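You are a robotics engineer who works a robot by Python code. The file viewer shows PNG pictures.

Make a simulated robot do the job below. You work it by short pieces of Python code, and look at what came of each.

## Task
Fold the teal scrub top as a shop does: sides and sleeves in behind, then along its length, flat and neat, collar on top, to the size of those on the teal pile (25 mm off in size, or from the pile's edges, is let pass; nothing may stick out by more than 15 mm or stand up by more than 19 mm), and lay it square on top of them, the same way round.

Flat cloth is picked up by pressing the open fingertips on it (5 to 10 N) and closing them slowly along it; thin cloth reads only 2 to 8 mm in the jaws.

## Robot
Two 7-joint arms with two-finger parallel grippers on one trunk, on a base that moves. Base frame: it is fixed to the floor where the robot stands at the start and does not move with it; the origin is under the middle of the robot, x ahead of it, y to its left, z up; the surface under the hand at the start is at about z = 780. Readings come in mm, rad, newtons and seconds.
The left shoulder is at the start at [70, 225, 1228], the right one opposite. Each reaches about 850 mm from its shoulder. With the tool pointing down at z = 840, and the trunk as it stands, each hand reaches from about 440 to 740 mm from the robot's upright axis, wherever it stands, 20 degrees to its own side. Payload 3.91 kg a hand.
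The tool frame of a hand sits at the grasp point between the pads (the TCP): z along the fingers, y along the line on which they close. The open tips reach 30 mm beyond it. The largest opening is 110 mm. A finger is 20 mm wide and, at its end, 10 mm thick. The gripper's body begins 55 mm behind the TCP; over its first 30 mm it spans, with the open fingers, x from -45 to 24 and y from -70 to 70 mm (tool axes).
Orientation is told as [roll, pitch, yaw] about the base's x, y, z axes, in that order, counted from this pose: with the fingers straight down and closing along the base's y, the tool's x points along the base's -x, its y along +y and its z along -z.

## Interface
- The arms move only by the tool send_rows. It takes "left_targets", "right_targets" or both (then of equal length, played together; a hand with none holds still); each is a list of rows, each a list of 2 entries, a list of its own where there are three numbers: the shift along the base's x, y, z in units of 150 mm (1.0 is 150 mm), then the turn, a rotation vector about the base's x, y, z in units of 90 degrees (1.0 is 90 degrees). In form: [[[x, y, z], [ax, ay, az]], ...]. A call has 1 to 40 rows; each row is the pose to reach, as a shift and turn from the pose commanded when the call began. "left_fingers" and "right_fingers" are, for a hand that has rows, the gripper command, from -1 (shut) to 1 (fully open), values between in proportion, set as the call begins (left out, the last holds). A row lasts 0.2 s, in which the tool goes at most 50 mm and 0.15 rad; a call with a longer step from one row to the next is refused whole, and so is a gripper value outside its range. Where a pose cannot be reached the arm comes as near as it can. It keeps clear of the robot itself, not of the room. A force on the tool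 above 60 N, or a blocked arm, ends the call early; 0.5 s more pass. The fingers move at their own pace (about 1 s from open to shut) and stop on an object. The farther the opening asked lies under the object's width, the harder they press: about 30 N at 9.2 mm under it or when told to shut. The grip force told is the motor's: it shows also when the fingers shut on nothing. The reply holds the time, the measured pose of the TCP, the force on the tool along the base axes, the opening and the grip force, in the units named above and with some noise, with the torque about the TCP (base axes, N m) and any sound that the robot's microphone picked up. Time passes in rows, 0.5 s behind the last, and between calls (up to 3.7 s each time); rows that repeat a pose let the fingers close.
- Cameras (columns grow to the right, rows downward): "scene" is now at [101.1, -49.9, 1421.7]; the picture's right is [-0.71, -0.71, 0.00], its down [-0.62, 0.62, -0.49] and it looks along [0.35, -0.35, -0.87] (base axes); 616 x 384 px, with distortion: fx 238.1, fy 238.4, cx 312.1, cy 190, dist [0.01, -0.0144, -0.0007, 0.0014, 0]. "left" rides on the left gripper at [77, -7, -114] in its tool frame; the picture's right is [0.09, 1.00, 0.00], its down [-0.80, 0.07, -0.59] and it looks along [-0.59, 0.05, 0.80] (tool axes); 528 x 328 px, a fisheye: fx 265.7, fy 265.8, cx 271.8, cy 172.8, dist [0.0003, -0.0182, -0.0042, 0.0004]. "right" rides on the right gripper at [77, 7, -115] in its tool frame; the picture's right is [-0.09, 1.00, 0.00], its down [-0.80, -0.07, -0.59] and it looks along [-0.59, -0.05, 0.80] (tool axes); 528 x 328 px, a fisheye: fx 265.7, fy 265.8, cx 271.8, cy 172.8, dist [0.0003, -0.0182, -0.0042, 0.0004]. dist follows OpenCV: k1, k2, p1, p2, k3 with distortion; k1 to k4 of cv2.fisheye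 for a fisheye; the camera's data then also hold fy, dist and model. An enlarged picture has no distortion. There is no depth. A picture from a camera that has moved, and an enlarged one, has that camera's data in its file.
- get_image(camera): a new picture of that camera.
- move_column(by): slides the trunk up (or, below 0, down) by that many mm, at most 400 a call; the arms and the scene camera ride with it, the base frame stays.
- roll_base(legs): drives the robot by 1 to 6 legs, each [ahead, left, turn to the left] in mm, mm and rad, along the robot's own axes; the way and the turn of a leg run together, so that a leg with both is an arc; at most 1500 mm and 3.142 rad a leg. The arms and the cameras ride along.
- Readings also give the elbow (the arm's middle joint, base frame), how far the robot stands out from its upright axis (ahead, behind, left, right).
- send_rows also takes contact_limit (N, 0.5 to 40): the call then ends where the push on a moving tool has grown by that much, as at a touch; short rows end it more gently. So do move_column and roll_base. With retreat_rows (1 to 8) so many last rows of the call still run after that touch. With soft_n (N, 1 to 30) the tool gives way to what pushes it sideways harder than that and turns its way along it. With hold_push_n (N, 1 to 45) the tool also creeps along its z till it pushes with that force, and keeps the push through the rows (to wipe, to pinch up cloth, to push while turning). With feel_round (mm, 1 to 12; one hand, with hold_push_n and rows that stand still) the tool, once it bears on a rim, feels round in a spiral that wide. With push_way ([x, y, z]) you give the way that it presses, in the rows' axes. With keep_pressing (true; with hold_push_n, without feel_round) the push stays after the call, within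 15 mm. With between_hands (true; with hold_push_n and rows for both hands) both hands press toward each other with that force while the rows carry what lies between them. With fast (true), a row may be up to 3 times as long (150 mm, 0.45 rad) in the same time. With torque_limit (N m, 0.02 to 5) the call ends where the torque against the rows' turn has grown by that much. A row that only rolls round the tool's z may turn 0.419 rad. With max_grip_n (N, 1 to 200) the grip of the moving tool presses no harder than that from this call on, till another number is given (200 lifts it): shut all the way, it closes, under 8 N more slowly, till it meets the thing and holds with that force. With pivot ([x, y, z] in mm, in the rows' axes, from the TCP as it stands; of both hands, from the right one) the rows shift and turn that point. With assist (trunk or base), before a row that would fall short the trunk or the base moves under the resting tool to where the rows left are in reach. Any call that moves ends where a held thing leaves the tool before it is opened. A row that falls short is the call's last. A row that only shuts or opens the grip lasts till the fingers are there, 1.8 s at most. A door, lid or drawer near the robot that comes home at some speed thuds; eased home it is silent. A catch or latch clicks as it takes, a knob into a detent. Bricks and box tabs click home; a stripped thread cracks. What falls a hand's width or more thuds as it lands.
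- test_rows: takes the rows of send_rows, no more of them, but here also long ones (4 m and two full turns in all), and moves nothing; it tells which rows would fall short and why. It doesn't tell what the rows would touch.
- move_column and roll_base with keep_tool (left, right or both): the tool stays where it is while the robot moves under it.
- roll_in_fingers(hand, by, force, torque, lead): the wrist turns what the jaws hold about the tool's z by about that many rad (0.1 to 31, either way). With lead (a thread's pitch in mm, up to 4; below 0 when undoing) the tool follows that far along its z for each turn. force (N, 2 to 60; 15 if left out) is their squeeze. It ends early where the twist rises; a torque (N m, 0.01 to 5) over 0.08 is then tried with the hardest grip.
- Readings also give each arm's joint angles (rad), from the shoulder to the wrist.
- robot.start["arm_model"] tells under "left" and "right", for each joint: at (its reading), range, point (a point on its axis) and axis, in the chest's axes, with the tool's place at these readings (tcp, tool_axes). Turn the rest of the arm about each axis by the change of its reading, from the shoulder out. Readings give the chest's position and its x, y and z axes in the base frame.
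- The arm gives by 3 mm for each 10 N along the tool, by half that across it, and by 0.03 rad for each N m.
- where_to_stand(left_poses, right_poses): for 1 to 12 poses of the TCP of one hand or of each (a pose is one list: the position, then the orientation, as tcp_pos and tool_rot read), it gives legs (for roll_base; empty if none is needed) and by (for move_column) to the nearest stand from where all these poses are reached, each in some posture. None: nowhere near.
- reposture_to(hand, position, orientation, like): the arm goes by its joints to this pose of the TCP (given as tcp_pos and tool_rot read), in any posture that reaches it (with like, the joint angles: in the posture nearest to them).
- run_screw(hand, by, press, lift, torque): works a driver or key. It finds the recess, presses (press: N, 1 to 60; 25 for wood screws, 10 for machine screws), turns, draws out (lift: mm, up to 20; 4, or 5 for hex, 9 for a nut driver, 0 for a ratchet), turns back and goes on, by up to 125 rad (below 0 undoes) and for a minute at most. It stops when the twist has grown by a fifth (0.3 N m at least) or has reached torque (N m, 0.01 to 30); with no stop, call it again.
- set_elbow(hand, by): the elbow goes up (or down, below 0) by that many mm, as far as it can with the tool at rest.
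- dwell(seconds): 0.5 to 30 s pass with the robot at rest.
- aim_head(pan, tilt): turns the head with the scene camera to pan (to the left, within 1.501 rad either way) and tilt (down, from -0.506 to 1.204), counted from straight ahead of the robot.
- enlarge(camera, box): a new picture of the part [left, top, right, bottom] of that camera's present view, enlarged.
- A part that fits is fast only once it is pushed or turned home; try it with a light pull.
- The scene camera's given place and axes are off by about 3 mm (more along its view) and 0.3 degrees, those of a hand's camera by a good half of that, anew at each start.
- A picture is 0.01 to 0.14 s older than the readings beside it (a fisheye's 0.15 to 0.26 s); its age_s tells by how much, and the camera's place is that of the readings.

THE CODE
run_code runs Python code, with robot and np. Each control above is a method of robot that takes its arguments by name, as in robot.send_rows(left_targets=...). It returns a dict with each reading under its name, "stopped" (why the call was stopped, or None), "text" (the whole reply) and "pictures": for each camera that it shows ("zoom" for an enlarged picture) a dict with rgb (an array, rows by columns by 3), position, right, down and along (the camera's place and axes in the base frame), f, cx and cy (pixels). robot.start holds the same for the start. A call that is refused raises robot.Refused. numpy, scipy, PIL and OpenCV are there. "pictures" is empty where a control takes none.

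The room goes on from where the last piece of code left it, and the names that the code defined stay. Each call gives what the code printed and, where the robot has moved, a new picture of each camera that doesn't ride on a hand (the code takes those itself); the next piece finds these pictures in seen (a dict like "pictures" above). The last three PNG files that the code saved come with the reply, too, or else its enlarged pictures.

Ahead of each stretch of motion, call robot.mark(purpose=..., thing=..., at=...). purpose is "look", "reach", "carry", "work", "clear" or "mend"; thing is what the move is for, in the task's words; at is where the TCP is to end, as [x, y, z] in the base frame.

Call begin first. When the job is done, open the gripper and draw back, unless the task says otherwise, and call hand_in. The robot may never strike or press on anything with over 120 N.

Request:
begin()

```text
The code runs in /workdir/runs/start0.
clock: 0.0
left_tcp_pos: [371.9, -54.6, 1081.1]
left_tool_rot: [0.002, 0.002, 0.0]
left_contact_force: [0.0, 0.0, 0.0]
left_wrist_torque: [0.0, 0.0, 0.0]
left_grip_width: 110.0
left_finger_force: 0.0
left_joint angles: [2.663, -0.079, -2.224, 1.922, -0.482, 0.796, -2.623]
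left_elbow: [218.0, 186.0, 1487.0]
right_tcp_pos: [396.3, -469.8, 1108.4]
right_tool_rot: [0.002, 0.0, 0.0]
right_contact_force: [0.0, 0.0, 0.0]
right_wrist_torque: [0.0, 0.0, 0.0]
right_grip_width: 110.0
right_finger_force: 0.1
right_joint angles: [-0.045, 2.281, -0.065, 1.829, -1.239, 0.649, 1.936]
right_elbow: [99.0, -453.0, 1422.0]
trunk travel left (down, up): [-723.0, 217.0]
robot x, y, heading: [-4.1, 3.6, -0.004]
stands out: [440.0, 260.0, 280.0, 540.0]
chest position: [3.7, -2.7, 1228.1]
chest axes: [[1.0, 0.0, -0.003], [0.0, 1.0, 0.0022], [0.003, -0.0022, 1.0]]
head pan, tilt: [-0.785, 1.056]
at 0 s; pictures: scene
```

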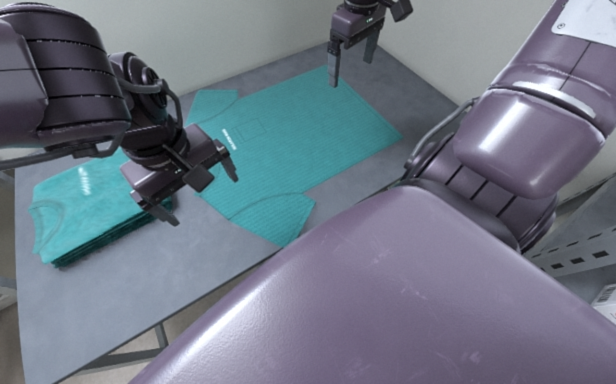

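```python
import numpy as np, cv2, json
from PIL import Image
print(robot.start.keys())
for k,v in robot.start.items():
    if k not in('pictures','text'): print(k, v)
def save(p,name,scale=2):
    im=Image.fromarray(p['rgb'].astype(np.uint8)); im=im.resize((im.width*scale,im.height*scale),Image.LANCZOS); im.save(name)
P={}
for c in ['scene','left','right']:
    r=robot.get_image(camera=c); P[c]=r['pictures'][c]
    print({k:v for k,v in P[c].items() if k!='rgb'})
    save(P[c],c+'.png')
```

```text
dict_keys(['stopped', 'text', 'clock', 'left_tcp_pos', 'left_tool_rot', 'left_contact_force', 'left_wrist_torque', 'left_grip_width', 'left_finger_force', 'left_joint angles', 'left_elbow', 'right_tcp_pos', 'right_tool_rot', 'right_contact_force', 'right_wrist_torque', 'right_grip_width', 'right_finger_force', 'right_joint angles', 'right_elbow', 'trunk travel left (down, up)', 'robot x, y, heading', 'stands out', 'chest position', 'chest axes', 'head pan, tilt', 'pictures', 'arm_model'])
stopped None
clock 0.0
left_tcp_pos [371.9, -54.6, 1081.1]
left_tool_rot [0.002, 0.002, 0.0]
left_contact_force [0.0, 0.0, 0.0]
left_wrist_torque [0.0, 0.0, 0.0]
left_grip_width 110.0
left_finger_force 0.0
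left_joint angles [2.663, -0.079, -2.224, 1.922, -0.482, 0.796, -2.623]
left_elbow [218.0, 186.0, 1487.0]
right_tcp_pos [396.3, -469.8, 1108.4]
right_tool_rot [0.002, 0.0, 0.0]
right_contact_force [0.0, 0.0, 0.0]
right_wrist_torque [0.0, 0.0, 0.0]
right_grip_width 110.0
right_finger_force 0.1
right_joint angles [-0.045, 2.281, -0.065, 1.829, -1.239, 0.649, 1.936]
right_elbow [99.0, -453.0, 1422.0]
trunk travel left (down, up) [-723.0, 217.0]
robot x, y, heading [-4.1, 3.6, -0.004]
stands out [440.0, 260.0, 280.0, 540.0]
chest position [3.7, -2.7, 1228.1]
chest axes [[1.0, 0.0, -0.003], [0.0, 1.0, 0.0022], [0.003, -0.0022, 1.0]]
head pan, tilt [-0.785, 1.056]
arm_model {'left': {'at': [2.6625, -0.07837, -2.22337, 1.92178, -0.48241, 0.79587, -2.62358], 'range': [[-1.15192, 2.96706], [-0.40143, 2.56563], [-2.56563, 2.56563], [0.03491, 2.51327], [-1.46608, 1.46608], [-2.00713, 2.00713], [-3.00197, 3.00197]], 'point': [[66.3, 157.7, 0.0], [66.3, 227.7, -0.1], [107.4, 220.9, 79.7], [213.5, 189.0, 259.1], [317.7, -22.6, 97.9], [364.5, -49.3, 45.7], [364.7, -49.4, -9.3]], 'axis': [[0.0, -1.0, 0.0022], [-0.8888, 0.001, 0.4582], [-0.4568, 0.0763, -0.8863], [0.7279, 0.6047, -0.3232], [-0.6048, 0.3442, -0.7181], [0.495, 0.8689, -0.0004], [-0.0044, 0.0029, 1.0]], 'slides': [False, False, False, False, False, False, False], 'tcp': [365.3, -49.8, -144.3], 'tool_axes': [[-1.0, -0.0002, -0.0044], [-0.0002, 1.0, -0.0029], [0.0044, -0.0029, -1.0]]}, 'right': {'at': [-0.04468, 2.2808, -0.06528, 1.82911, -1.23936, 0.64891, 1.93505], 'range': [[-1.15192, 2.96706], [-0.40143, 2.56563], [-2.56563, 2.56563], [0.03491, 2.51327], [-1.46608, 1.46608], [-2.00713, 2.00713], [-3.00197, 3.00197]], 'point': [[66.3, -152.3, 0.7], [66.3, -222.3, 0.9], [68.7, -290.4, 59.7], [94.3, -450.2, 195.0], [372.1, -421.7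, 134.5], [388.5, -464.3, 75.0], [388.8, -464.4, 20.0]], 'axis': [[0.0, -1.0, 0.0022], [-0.9991, 0.0001, 0.0417], [0.0272, -0.7569, 0.653], [0.0968, 0.6522, 0.7519], [0.2804, -0.7427, 0.6081], [0.9345, 0.356, 0.0039], [0.0053, -0.003, -1.0]], 'slides': [False, False, False, False, False, False, False], 'tcp': [389.5, -464.8, -115.0], 'tool_axes': [[-1.0, 0.0003, -0.0053], [0.0003, 1.0, -0.003], [0.0053, -0.003, -1.0]]}}
{'position': array([ 101.1,  -49.9, 1421.7]), 'right': array([-7.075e-01, -7.068e-01,  6.000e-04]), 'down': array([-0.6165,  0.6167, -0.4895]), 'along': array([ 0.3456, -0.3467, -0.872 ]), 'f': 238.1, 'cx': 312.1, 'cy': 190.0, 'fy': 238.4, 'dist': array([ 0.01  , -0.0144, -0.0007,  0.0014,  0.    ]), 'model': 'radial', 'age_s': 0.039}
{'position': array([ 294.7,  -61. , 1195.9]), 'right': array([-0.0877,  0.9961,  0.0032]), 'down': array([0.8022, 0.0687, 0.5931]), 'along': array([ 0.5906,  0.0546, -0.8051]), 'f': 265.7, 'cx': 271.8, 'cy': 172.8, 'fy': 265.8, 'dist': array([ 0.0003, -0.0182, -0.0042,  0.0004]), 'model': 'fisheye', 'age_s': 0.184}
{'position': array([ 319.5, -463.4, 1222.7]), 'right': array([0.0887, 0.9961, 0.003 ]), 'down': array([ 0.8016, -0.0732,  0.5933]), 'along': array([ 0.5912, -0.0503, -0.805 ]), 'f': 265.7, 'cx': 271.8, 'cy': 172.8, 'fy': 265.8, 'dist': array([ 0.0003, -0.0182, -0.0042,  0.0004]), 'model': 'fisheye', 'age_s': 0.184}
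at 0 s; pictures: scene.png, left.png, right.png
```

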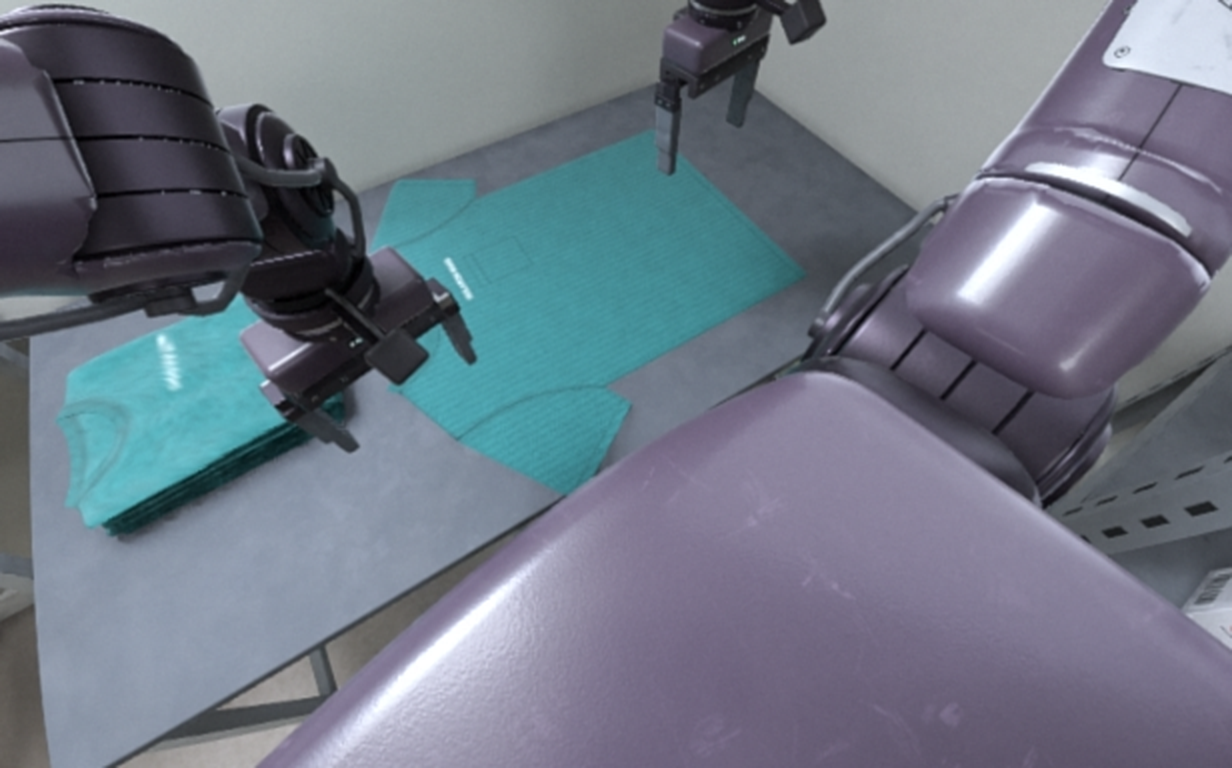

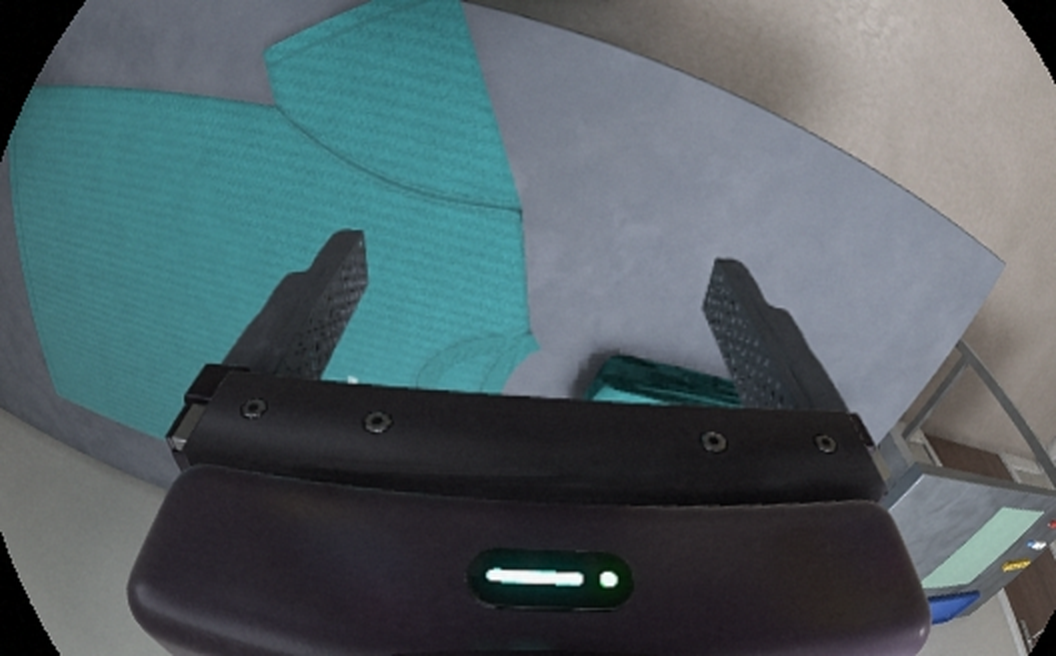

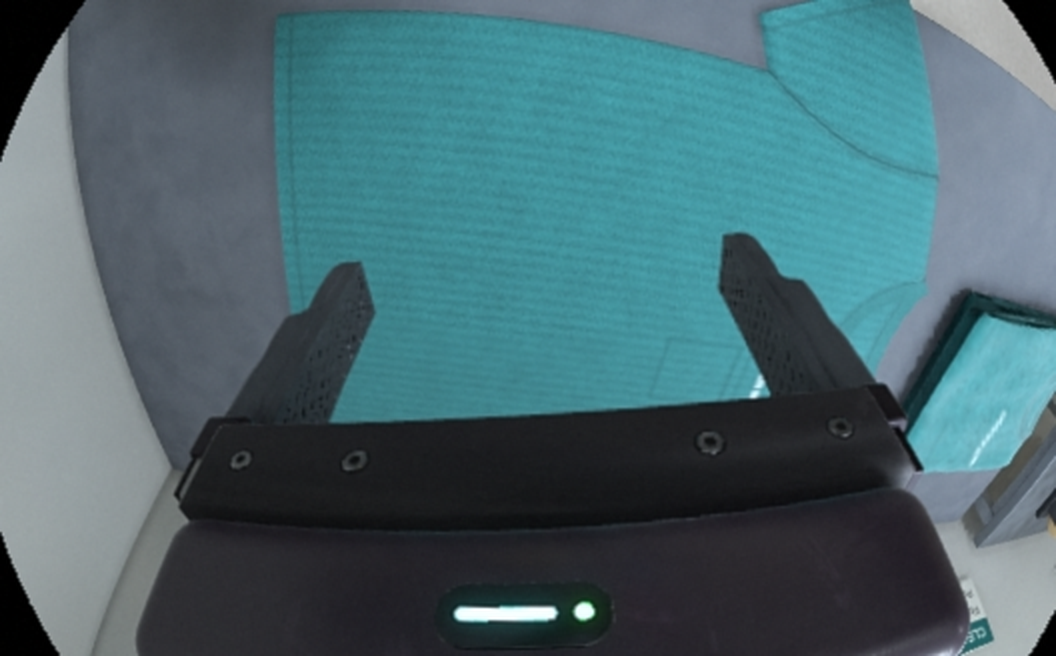

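```python
def proj(p,X):
    X=np.asarray(X,float); d=X-np.array(p['position'])
    x=d@np.array(p['right']); y=d@np.array(p['down']); z=d@np.array(p['along'])
    fx=p['f']; fy=p.get('fy',fx); m=p.get('model',None); k=p.get('dist',None)
    if m=='fisheye':
        r=np.hypot(x,y); th=np.arctan2(r,z); td=th*(1+k[0]*th**2+k[1]*th**4+k[2]*th**6+k[3]*th**8)
        s=td/np.maximum(r,1e-9); u=x*s; v=y*s; ok=th<1.35
    else:
        zz=np.where(z>1e-3,z,1e-3); a=x/zz; b=y/zz; r2=a*a+b*b; ok=(z>1)&(r2<3.2)
        if k is not None and m is not None:
            R=1+k[0]*r2+k[1]*r2**2+k[4]*r2**3
            u=a*R+2*k[2]*a*b+k[3]*(r2+2*a*a); v=b*R+k[2]*(r2+2*b*b)+2*k[3]*a*b
        else: u,v=a,b
    return np.stack([p['cx']+fx*u,p['cy']+fy*v],-1),ok
def ray(p,u,v):
    fx=p['f']; fy=p.get('fy',fx); m=p.get('model',None); k=p.get('dist',None)
    K=np.array([[fx,0,p['cx']],[0,fy,p['cy']],[0,0,1.]]); pt=np.array([[[u,v]]],float)
    if m=='fisheye':
        a=(u-p['cx'])/fx; b=(v-p['cy'])/fy; td=np.hypot(a,b); th=td
        for i in range(30): th=td/(1+k[0]*th**2+k[1]*th**4+k[2]*th**6+k[3]*th**8)
        c=np.array([a/td*np.sin(th),b/td*np.sin(th),np.cos(th)])
    elif m is not None and k is not None:
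        a,b=cv2.undistortPoints(pt,K,np.array(k,float))[0,0]; c=np.array([a,b,1])
    else: c=np.array([(u-p['cx'])/fx,(v-p['cy'])/fy,1])
    d=c[0]*np.array(p['right'])+c[1]*np.array(p['down'])+c[2]*np.array(p['along'])
    return np.array(p['position'],float),d/np.linalg.norm(d)
def hit(p,u,v,z=780):
    o,d=ray(p,u,v); return o+d*(z-o[2])/d[2]
def tri(obs):
    A=np.zeros((3,3));b=np.zeros(3)
    for p,u,v in obs:
        o,d=ray(p,u,v); M=np.eye(3)-np.outer(d,d); A+=M; b+=M@o
    X=np.linalg.solve(A,b)
    return X,[float(np.linalg.norm(np.cross(X-ray(p,u,v)[0],ray(p,u,v)[1]))) for p,u,v in obs]
def top(p,z=780,xr=(100,1200),yr=(-1000,550),s=0.8,name=None,grid=100):
    # picture: up = +x, left = +y
    H=int((xr[1]-xr[0])*s); W=int((yr[1]-yr[0])*s)
    xs=xr[1]-(np.arange(H)+.5)/s; ys=yr[1]-(np.arange(W)+.5)/s
    X=np.stack(list(np.meshgrid(xs,ys,indexing='ij'))+[np.full((H,W),z)],-1)
    uv,ok=proj(p,X); uv[~ok]=-100
    im=cv2.remap(np.ascontiguousarray(p['rgb']).astype(np.uint8),uv[...,0].astype(np.float32),uv[...,1].astype(np.float32),cv2.INTER_CUBIC)
    if grid:
        ov=im.copy()
        for x in range(int(np.ceil(xr[0]/grid)*grid),int(xr[1])+1,grid):
            r=int((xr[1]-x)*s); cv2.line(ov,(0,r),(W,r),(255,255,0),1); cv2.putText(im,str(x),(2,r-2),0,0.4,(255,60,60),1); cv2.putText(ov,str(x),(2,r-2),0,0.4,(255,60,60),1)
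        for y in range(int(np.ceil(yr[0]/grid)*grid),int(yr[1])+1,grid):
            c=int((yr[1]-y)*s); cv2.line(ov,(c,0),(c,H),(255,255,0),1); cv2.putText(im,str(y),(c+2,12),0,0.4,(255,60,60),1); cv2.putText(ov,str(y),(c+2,12),0,0.4,(255,60,60),1)
        im=cv2.addWeighted(im,0.7,ov,0.3,0)
    if name: Image.fromarray(im).save(name)
    return im
for c in P: top(P[c],name='top_'+c+'.png')
```

```text
at 0 s; pictures: top_scene.png, top_left.png, top_right.png
```

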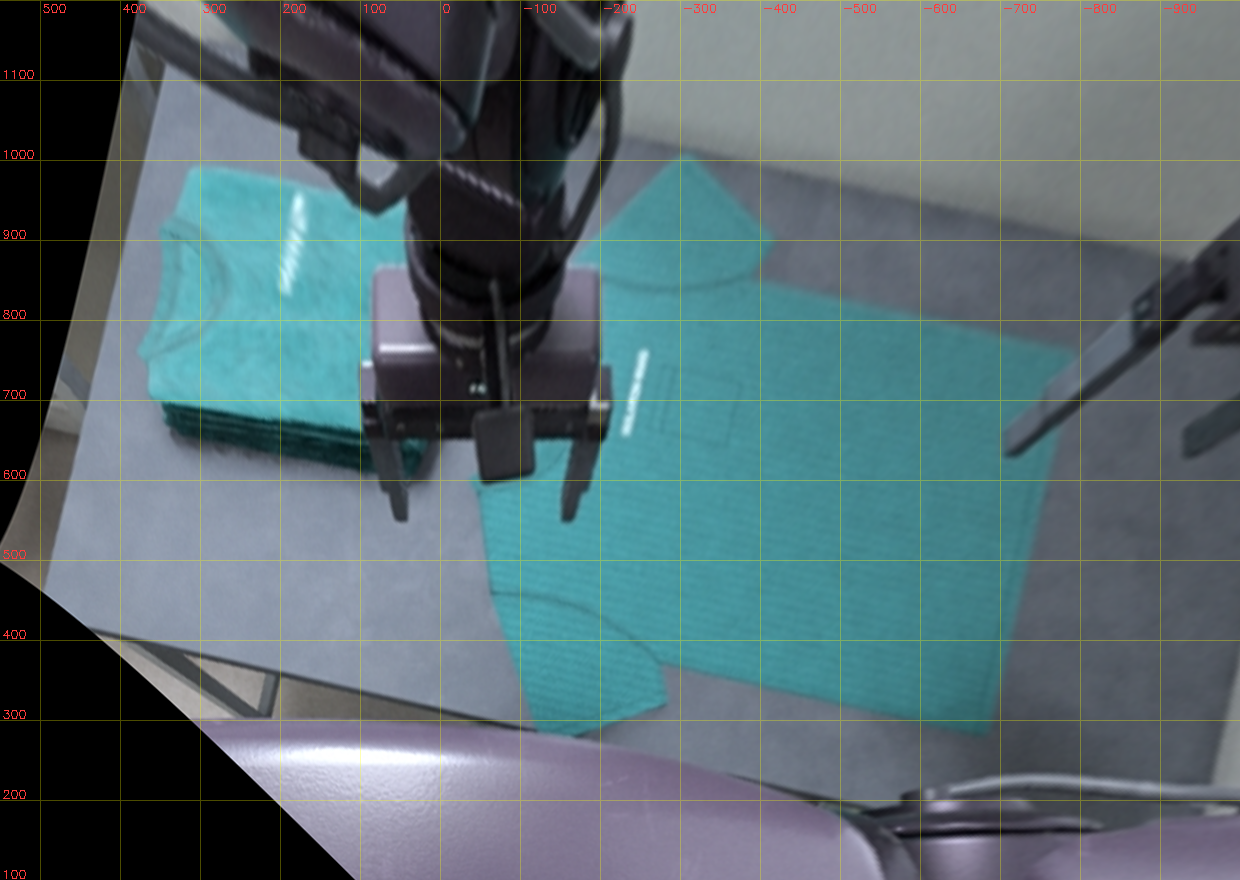

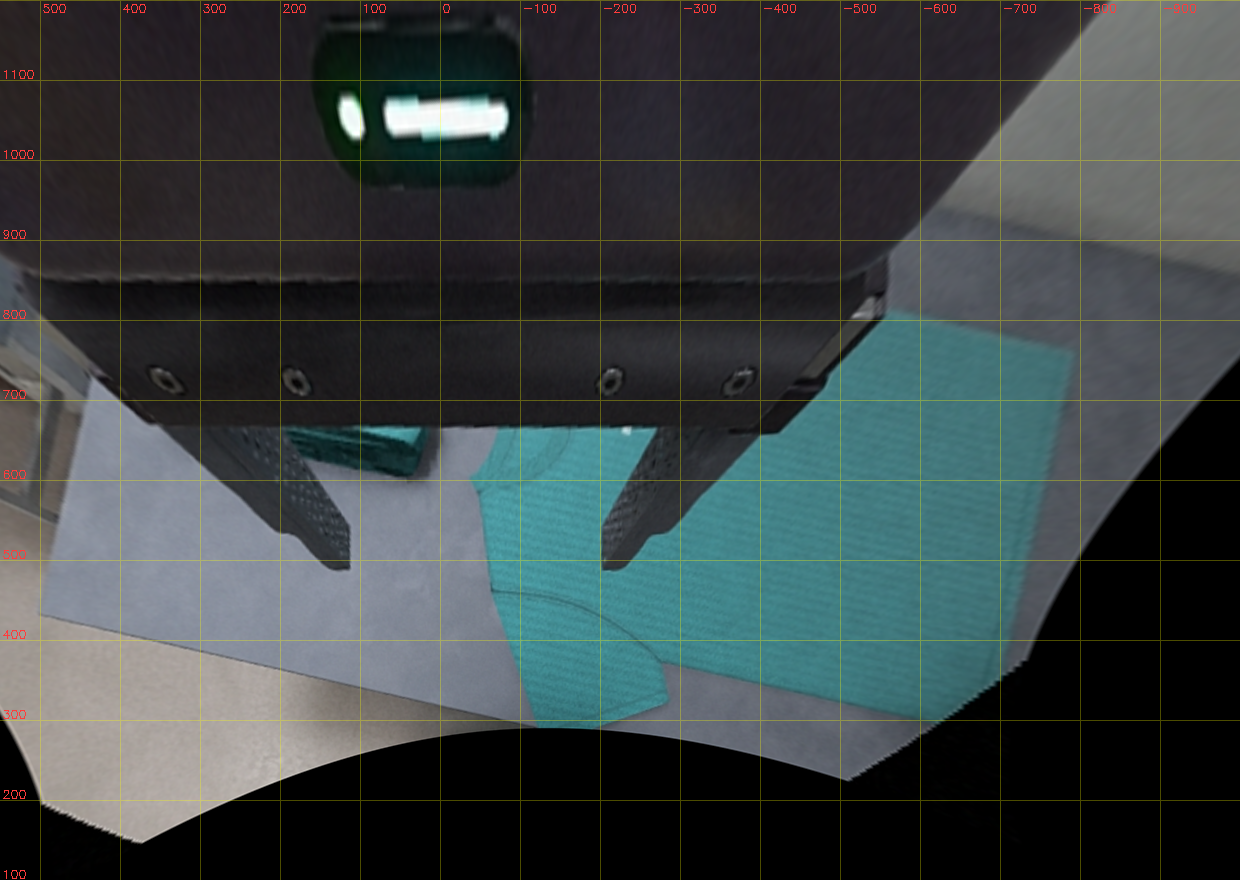

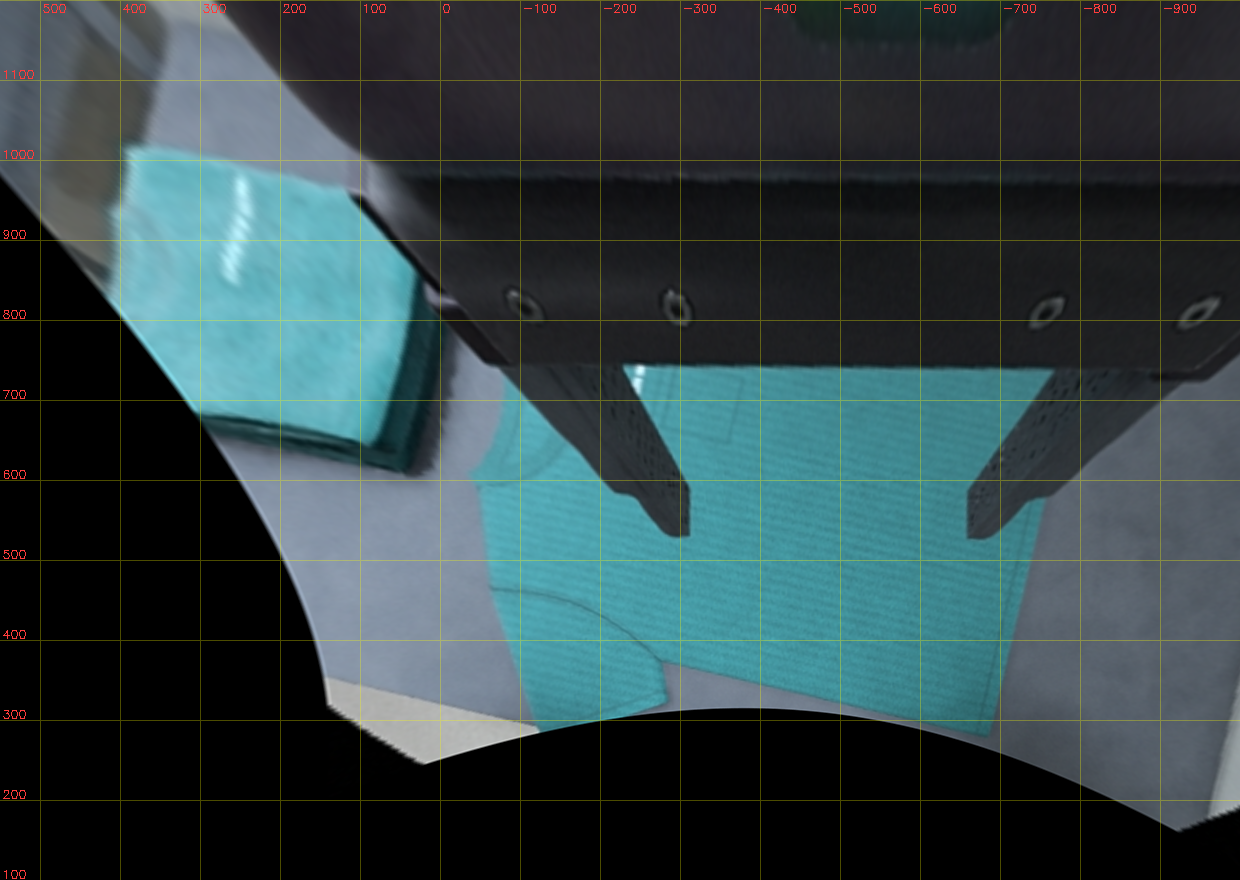

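```python
Z={}
def zoom(cam,box,name=None,scale=2):
    r=robot.enlarge(camera=cam,box=box); p=r['pictures']['zoom']
    if name: save(p,name,scale)
    return p
Z['pile']=zoom('scene',[15,140,195,280],'z1.png')
print({k:v for k,v in Z['pile'].items() if k!='rgb'},Z['pile']['rgb'].shape)
Z['collar']=zoom('left',[190,130,390,230],'z2.png')
Z['pile_r']=zoom('right',[408,120,528,250],'z3.png')
```

```text
{'position': array([ 101.1,  -49.9, 1421.7]), 'right': array([-7.075e-01, -7.068e-01,  6.000e-04]), 'down': array([-0.6165,  0.6167, -0.4895]), 'along': array([ 0.3456, -0.3467, -0.872 ]), 'f': 634.4, 'cx': 874.7, 'cy': 136.0, 'age_s': 0.039} (385, 616, 3)
at 0 s; pictures: z1.png, z2.png, z3.png
```

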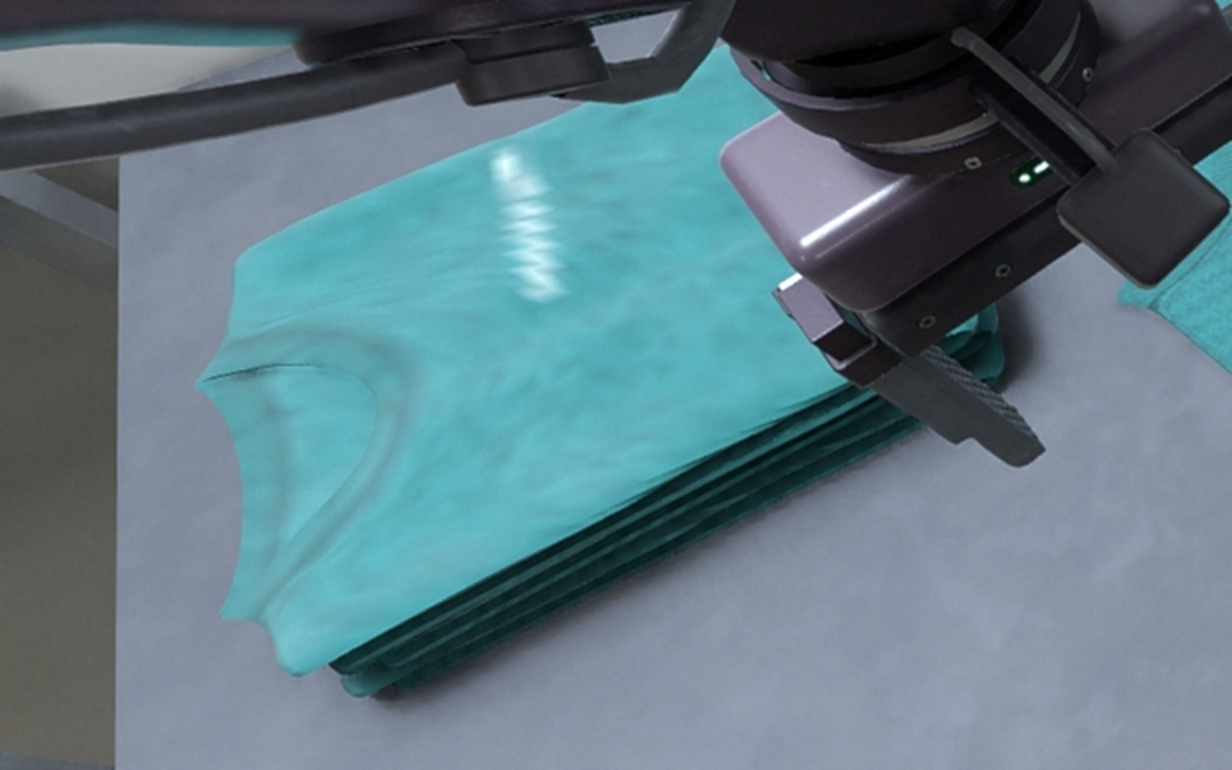

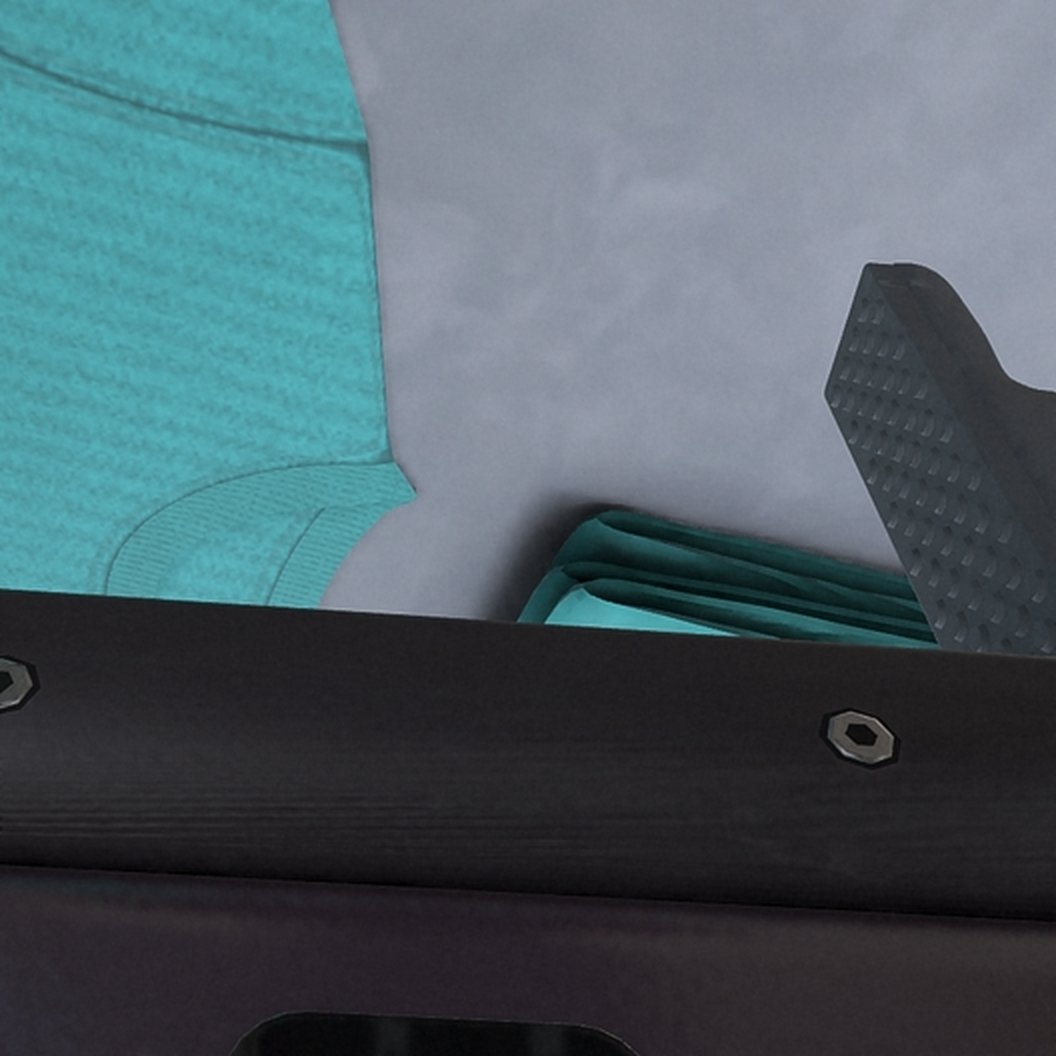

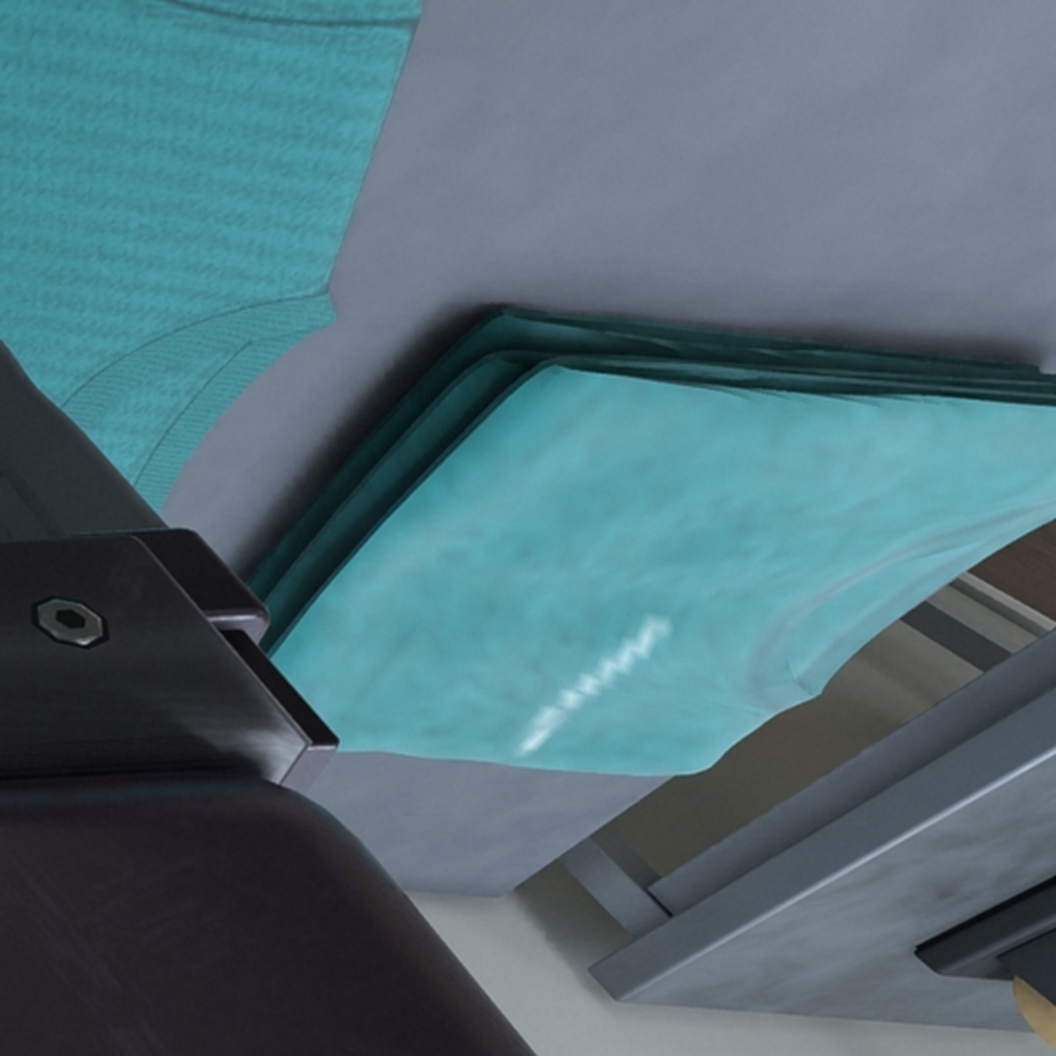

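```python
def h2(u,v): return ((u+.5)/2-.5,(v+.5)/2-.5)
def T2(*obs): 
    X,e=tri([(p,*h2(u,v)) for p,u,v in obs]); return X,np.round(e,1)
print('collar tip',T2((Z['pile'],198,383),(Z['pile_r'],820,695)))
print('far-left',T2((Z['pile'],240,255),(Z['pile_r'],708,768)))
print('print a',T2((Z['pile'],545,292),(Z['pile_r'],660,628)))
print('print b',T2((Z['pile'],505,155),(Z['pile_r'],525,750)))
print('near-right top',T2((Z['collar'],583,586),(Z['pile_r'],555,367)))
print('near-right bot',T2((Z['collar'],607,512),(Z['pile_r'],505,308)))
print('shirt collar tip',T2((Z['collar'],416,493),(Z['pile_r'],335,323),(Z['pile'],1117,299)))
Z['shirt']=zoom('scene',[170,55,410,255],'z1.png')
Z['under']=zoom('scene',[10,240,250,384],'z2.png')
Z['right']=zoom('scene',[420,150,616,340],'z3.png')
```

```text
collar tip (array([870.89747995, 328.2252178 , 819.73651963]), array([5.4, 5.4]))
far-left (array([919.72041134, 281.25661393, 834.30686165]), array([4.3, 4.3]))
print a (array([785.63363747, 175.42061914, 831.7150873 ]), array([5.8, 5.8]))
print b (array([888.71606918, 156.83121418, 834.25908815]), array([5.3, 5.3]))
near-right top (array([607.82950721,  27.86489514, 828.64962389]), array([3.2, 3.2]))
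near-right bot (array([604.71234831,  41.64845181, 783.71135283]), array([1.9, 1.9]))
shirt collar tip (array([605.1054052 , -35.31251176, 778.84429108]), array([1.7, 5.3, 3.7]))
at 0 s; pictures: z1.png, z2.png, z3.png
```

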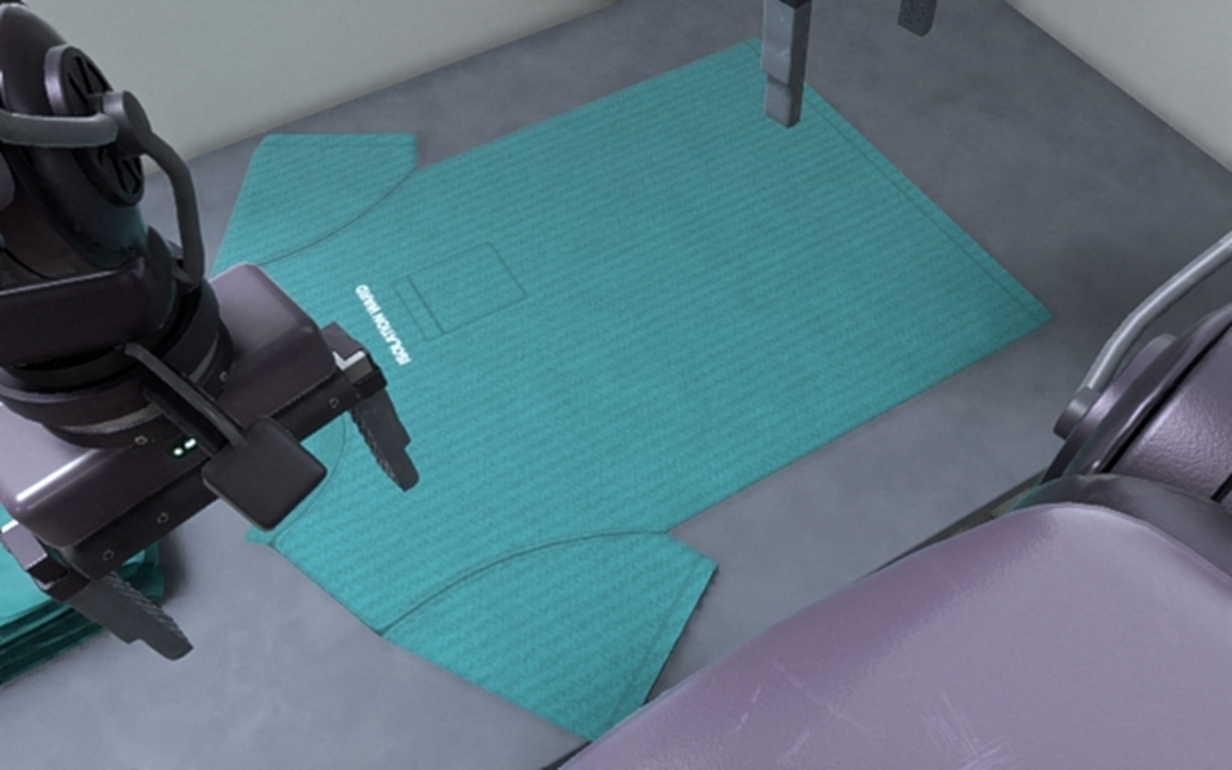

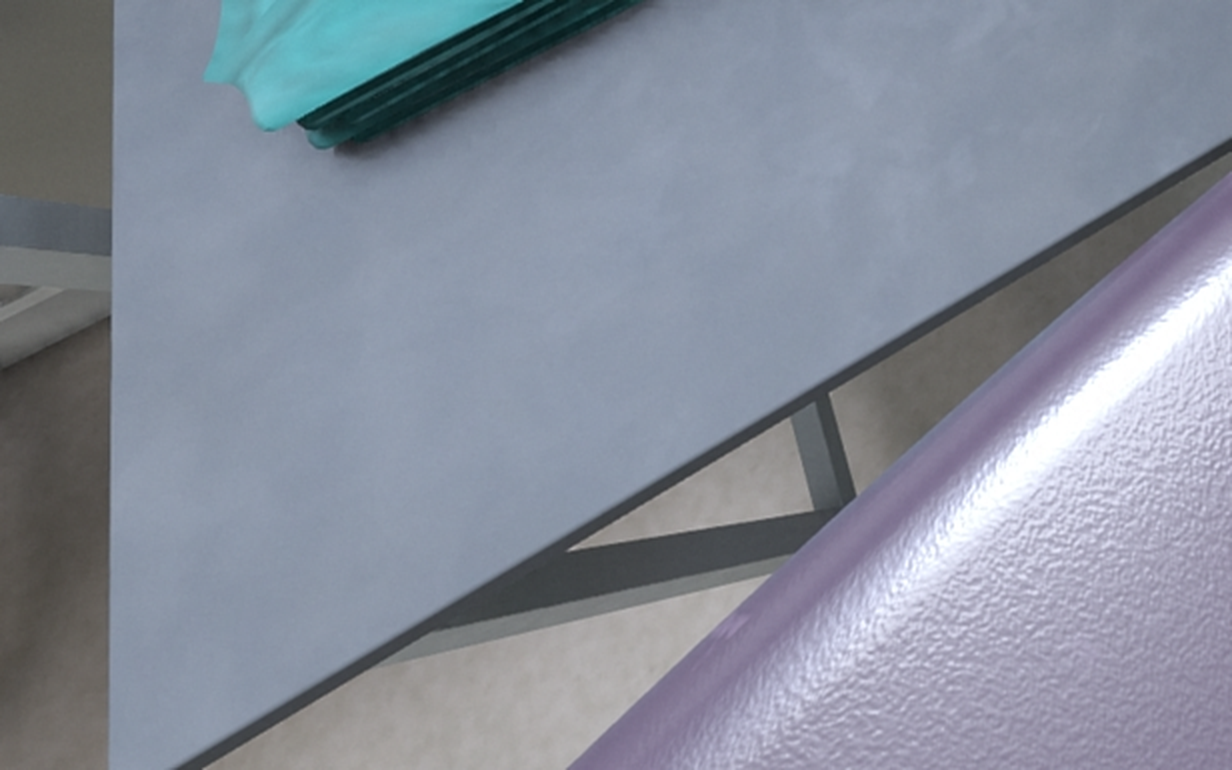

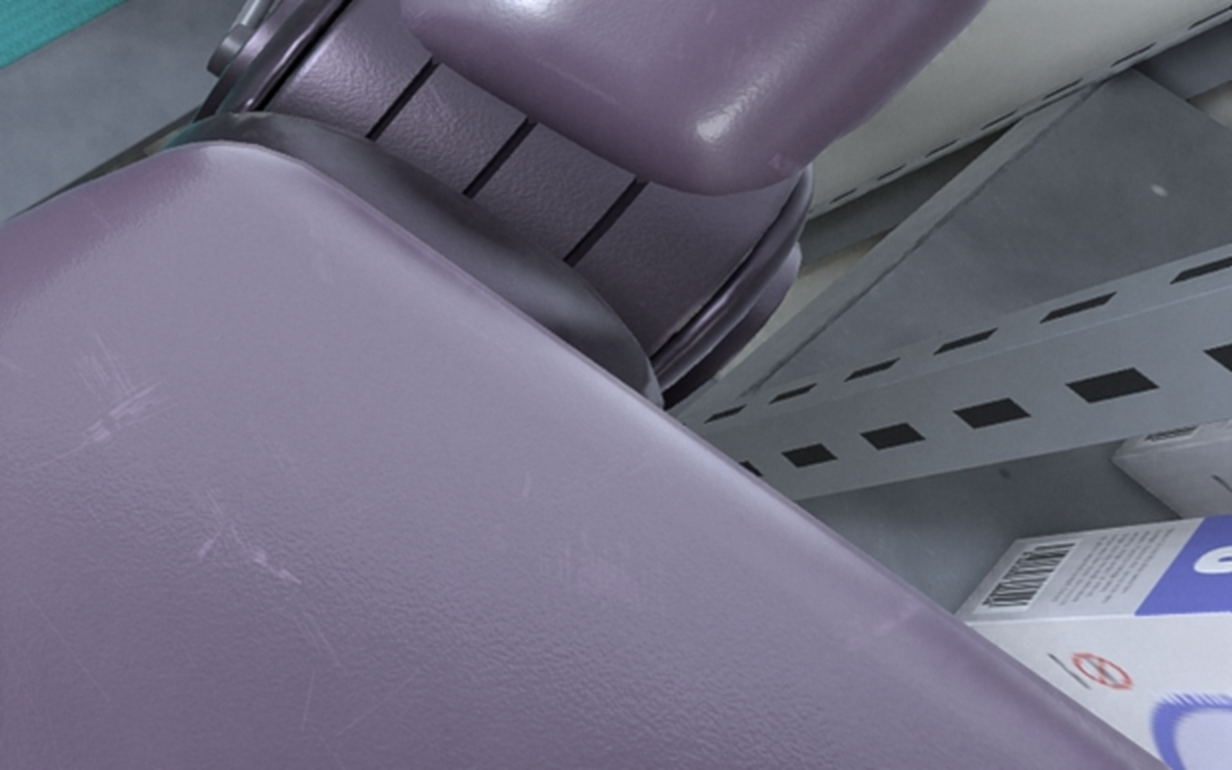

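```python
def H2(p,u,v,z=780): return hit(p,*h2(u,v),z)
e1=H2(Z['under'],175,766); e2=H2(Z['under'],1230,138)
print(e1,e2,np.degrees(np.arctan2(*(e1-e2)[[1,0]]))-90)
l1=H2(Z['under'],110,760); l2=H2(Z['pile'],120,158)
print(l1,l2,np.degrees(np.arctan2(*(l2-l1)[[1,0]])))
A=np.radians(-12.5)
Uv=np.array([np.cos(A),np.sin(A),0]); Vv=np.array([-np.sin(A),np.cos(A),0]); Zv=np.array([0,0,1.])
RT=np.stack([Uv,Vv,Zv],1)
def uv(X): return np.asarray(X)@RT
def xy(q): return RT@np.asarray(q,float)
np.set_printoptions(precision=1,suppress=True)
print('edge',uv(e1),uv(e2),uv(l1),uv(l2))
S=Z['shirt']
for n,(a,b) in dict(hem_near=(1052,318),hem_far=(754,38),pit_near=(668,532),cuff_near=(717,566),shoulder_near=(383,636),neck_near=(272,545),collar_tip=(247,539),pit_far=(416,168),cuff_far=(415,135),tip_far=(265,134),sleeve_e=(590,741),wallb=(200,153),wallb2=(610,3),wallr=(1010,3),wallr2=(1230,170)).items():
    print(n,uv(H2(S,a,b)))
for n,(a,b) in dict(tipf=(198,383),tipn=(221,615),cornf=(240,255),cornn=(290,673),cn2=(330,663),mid_n=(800,402),far2=(725,45),neckmid=(242,480)).items():
    print(n,uv(H2(Z['pile'],a,b,830)))
for n,(a,b) in dict(nr=(555,367),fl=(708,768),far=(340,750),right=(275,655),near=(1050,405),tipf=(820,695)).items():
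    print('R',n,uv(H2(Z['pile_r'],a,b,830)))
for n,(a,b) in dict(rear=(1100,85),rear2=(830,205),front=(1200,270),front2=(720,415)).items():
    o,d=ray(Z['right'],*h2(a,b)); o=uv(o); d=uv(d)
    print(n,[o+d*(vv-o[1])/d[1] for vv in (-880,-600,-500,-400)])
```

```text
[424.3305735  477.09265966 780.        ] [307.77281401 -25.48026767 780.        ] -13.057314637222348
[447.30235199 497.13403756 780.        ] [1115.68743602  341.65950077  780.        ] -13.094832513112369
edge [311.  557.6 780. ] [306.   41.7 780. ] [329.1 582.2 780. ] [1015.3  575.   780. ]
hem_near [ 419.7 -604.5  780. ]
hem_far [ 911.6 -608.1  780. ]
pit_near [ 418.4 -191.5  780. ]
cuff_near [ 372.1 -208.   780. ]
shoulder_near [457.5  34.7 780. ]
neck_near [576.5  78.3 780. ]
collar_tip [592.4  93.2 780. ]
pit_far [ 918.1 -195.4  780. ]
cuff_far [ 965.5 -215.2  780. ]
tip_far [1051.5  -83.   780. ]
sleeve_e [304.6 -57.3 780. ]
wallb [1059.   -16.3  780. ]
wallb2 [1057.6 -503.   780. ]
wallr [ 805.6 -899.1  780. ]
wallr2 [ 468.9 -895.3  780. ]
tipf [759.9 495.8 830. ]
tipn [617.  490.7 830. ]
cornf [835.5 474.2 830. ]
cornn [569.8 465.3 830. ]
cn2 [565.1 449.7 830. ]
mid_n [584.2 239.6 830. ]
far2 [847.5 224.5 830. ]
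neckmid [687.9 479.3 830. ]
R nr [590.  160.6 830. ]
R fl [848.2 491.1 830. ]
R far [860.7 247.2 830. ]
R right [785.4 153.2 830. ]
R near [579.4 408.8 830. ]
R tipf [777.  495.8 830. ]
rear [array([ -41.4, -880. ,  927.2]), array([   8.1, -600. , 1089.5]), array([  25.8, -500. , 1147.4]), array([  43.5, -400. , 1205.4])]
rear2 [array([ -35.9, -880. ,  745. ]), array([  11.8, -600. ,  967.1]), array([  28.8, -500. , 1046.4]), array([  45.9, -400. , 1125.7])]
front [array([-163.7, -880. ,  868.1]), array([ -74. , -600. , 1049.8]), array([ -42. , -500. , 1114.7]), array([ -10. , -400. , 1179.6])]
front2 [array([-163.5, -880. ,  491. ]), array([ -73.9, -600. ,  796.5]), array([ -41.9, -500. ,  905.6]), array([  -9.9, -400. , 1014.6])]
at 0 s; pictures: none, as the robot has not moved
```

```python
import time, os
print(os.cpu_count())
from scipy.spatial.transform import Rotation as Rot
from scipy.optimize import least_squares
AM=robot.start['arm_model']
def fk(side,q):
    m=AM[side]; R=np.eye(3); t=np.zeros(3); pts=[]
    for i in range(7):
        a=np.array(m['axis'][i]); a=a/np.linalg.norm(a); p=np.array(m['point'][i])
        pts.append(R@p+t)
        Ri=Rot.from_rotvec(a*(q[i]-m['at'][i])).as_matrix()
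        t=t+R@(p-Ri@p); R=R@Ri
    return R@np.array(m['tcp'])+t, R@np.array(m['tool_axes']).T, np.array(pts)
R0=np.diag([-1.,1,-1])
def rpy2R(r): return Rot.from_euler('xyz',r).as_matrix()@R0
def R2rpy(R): return Rot.from_matrix(R@R0.T).as_euler('xyz')
def Rz(a): return Rot.from_euler('z',a).as_matrix()
def toolR(yaw_deg,tilt_vec_deg=(0,0,0)):
    # yaw in table frame; tilt = rotation vector in table axes; result in base axes
    return RT@Rot.from_rotvec(np.radians(tilt_vec_deg)).as_matrix()@Rz(np.radians(yaw_deg))@R0
def ik(side,p,R,q0,w=0.5):
    lo,hi=np.array(AM[side]['range']).T; q0=np.clip(q0,lo+.06,hi-.06)
    def f(q):
        a,b,_=fk(side,q); return np.r_[a-p,200*Rot.from_matrix(b@R.T).as_rotvec(),w*(q-q0)]
    s=least_squares(f,q0,bounds=(lo+.05,hi-.05)); return s.x,np.linalg.norm(s.fun[:6])
def ik_world(side,Puv,R,stand,q0):
    su,sv,hd,cz=stand; Rb=RT@Rz(np.radians(hd))
    return ik(side,Rb.T@(xy(Puv)-xy([su,sv,cz])),Rb.T@R,q0)
np.set_printoptions(precision=2,suppress=True,linewidth=160)
def wp(Puv,R): return [list(map(float,xy(Puv))),list(map(float,R2rpy(R)))]
for yl,yr in((-90,90),(90,-90)):
  for name,L,Rr in [('near',[([533,45,810],toolR(yl))],[([533,-590,810],toolR(yr))]),('far',[([800,45,810],toolR(yl))],[([800,-590,810],toolR(yr))]),('vfar',[([900,45,810],toolR(yl))],[([900,-590,810],toolR(yr))])]:
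    try:
        r=robot.where_to_stand(left_poses=[sum(wp(*a),[]) for a in L],right_poses=[sum(wp(*a),[]) for a in Rr]); print(yl,name,r['text'])
    except Exception as e:
        print('err',e)
```

```text
2
-90 near legs: [[75.0, -75.0, 0.0]]
by: 0.0
-90 far legs: [[300.0, -150.0, 0.0]]
by: 0.0
-90 vfar legs: [[300.0, -225.0, 0.0], [0.0, 0.0, -0.262]]
by: -200.0
90 near legs: [[75.0, -75.0, 0.0]]
by: 0.0
90 far legs: [[300.0, -150.0, 0.0]]
by: 0.0
90 vfar legs: [[300.0, -225.0, 0.0], [0.0, 0.0, -0.262]]
by: -200.0
at 0 s; pictures: scene
```

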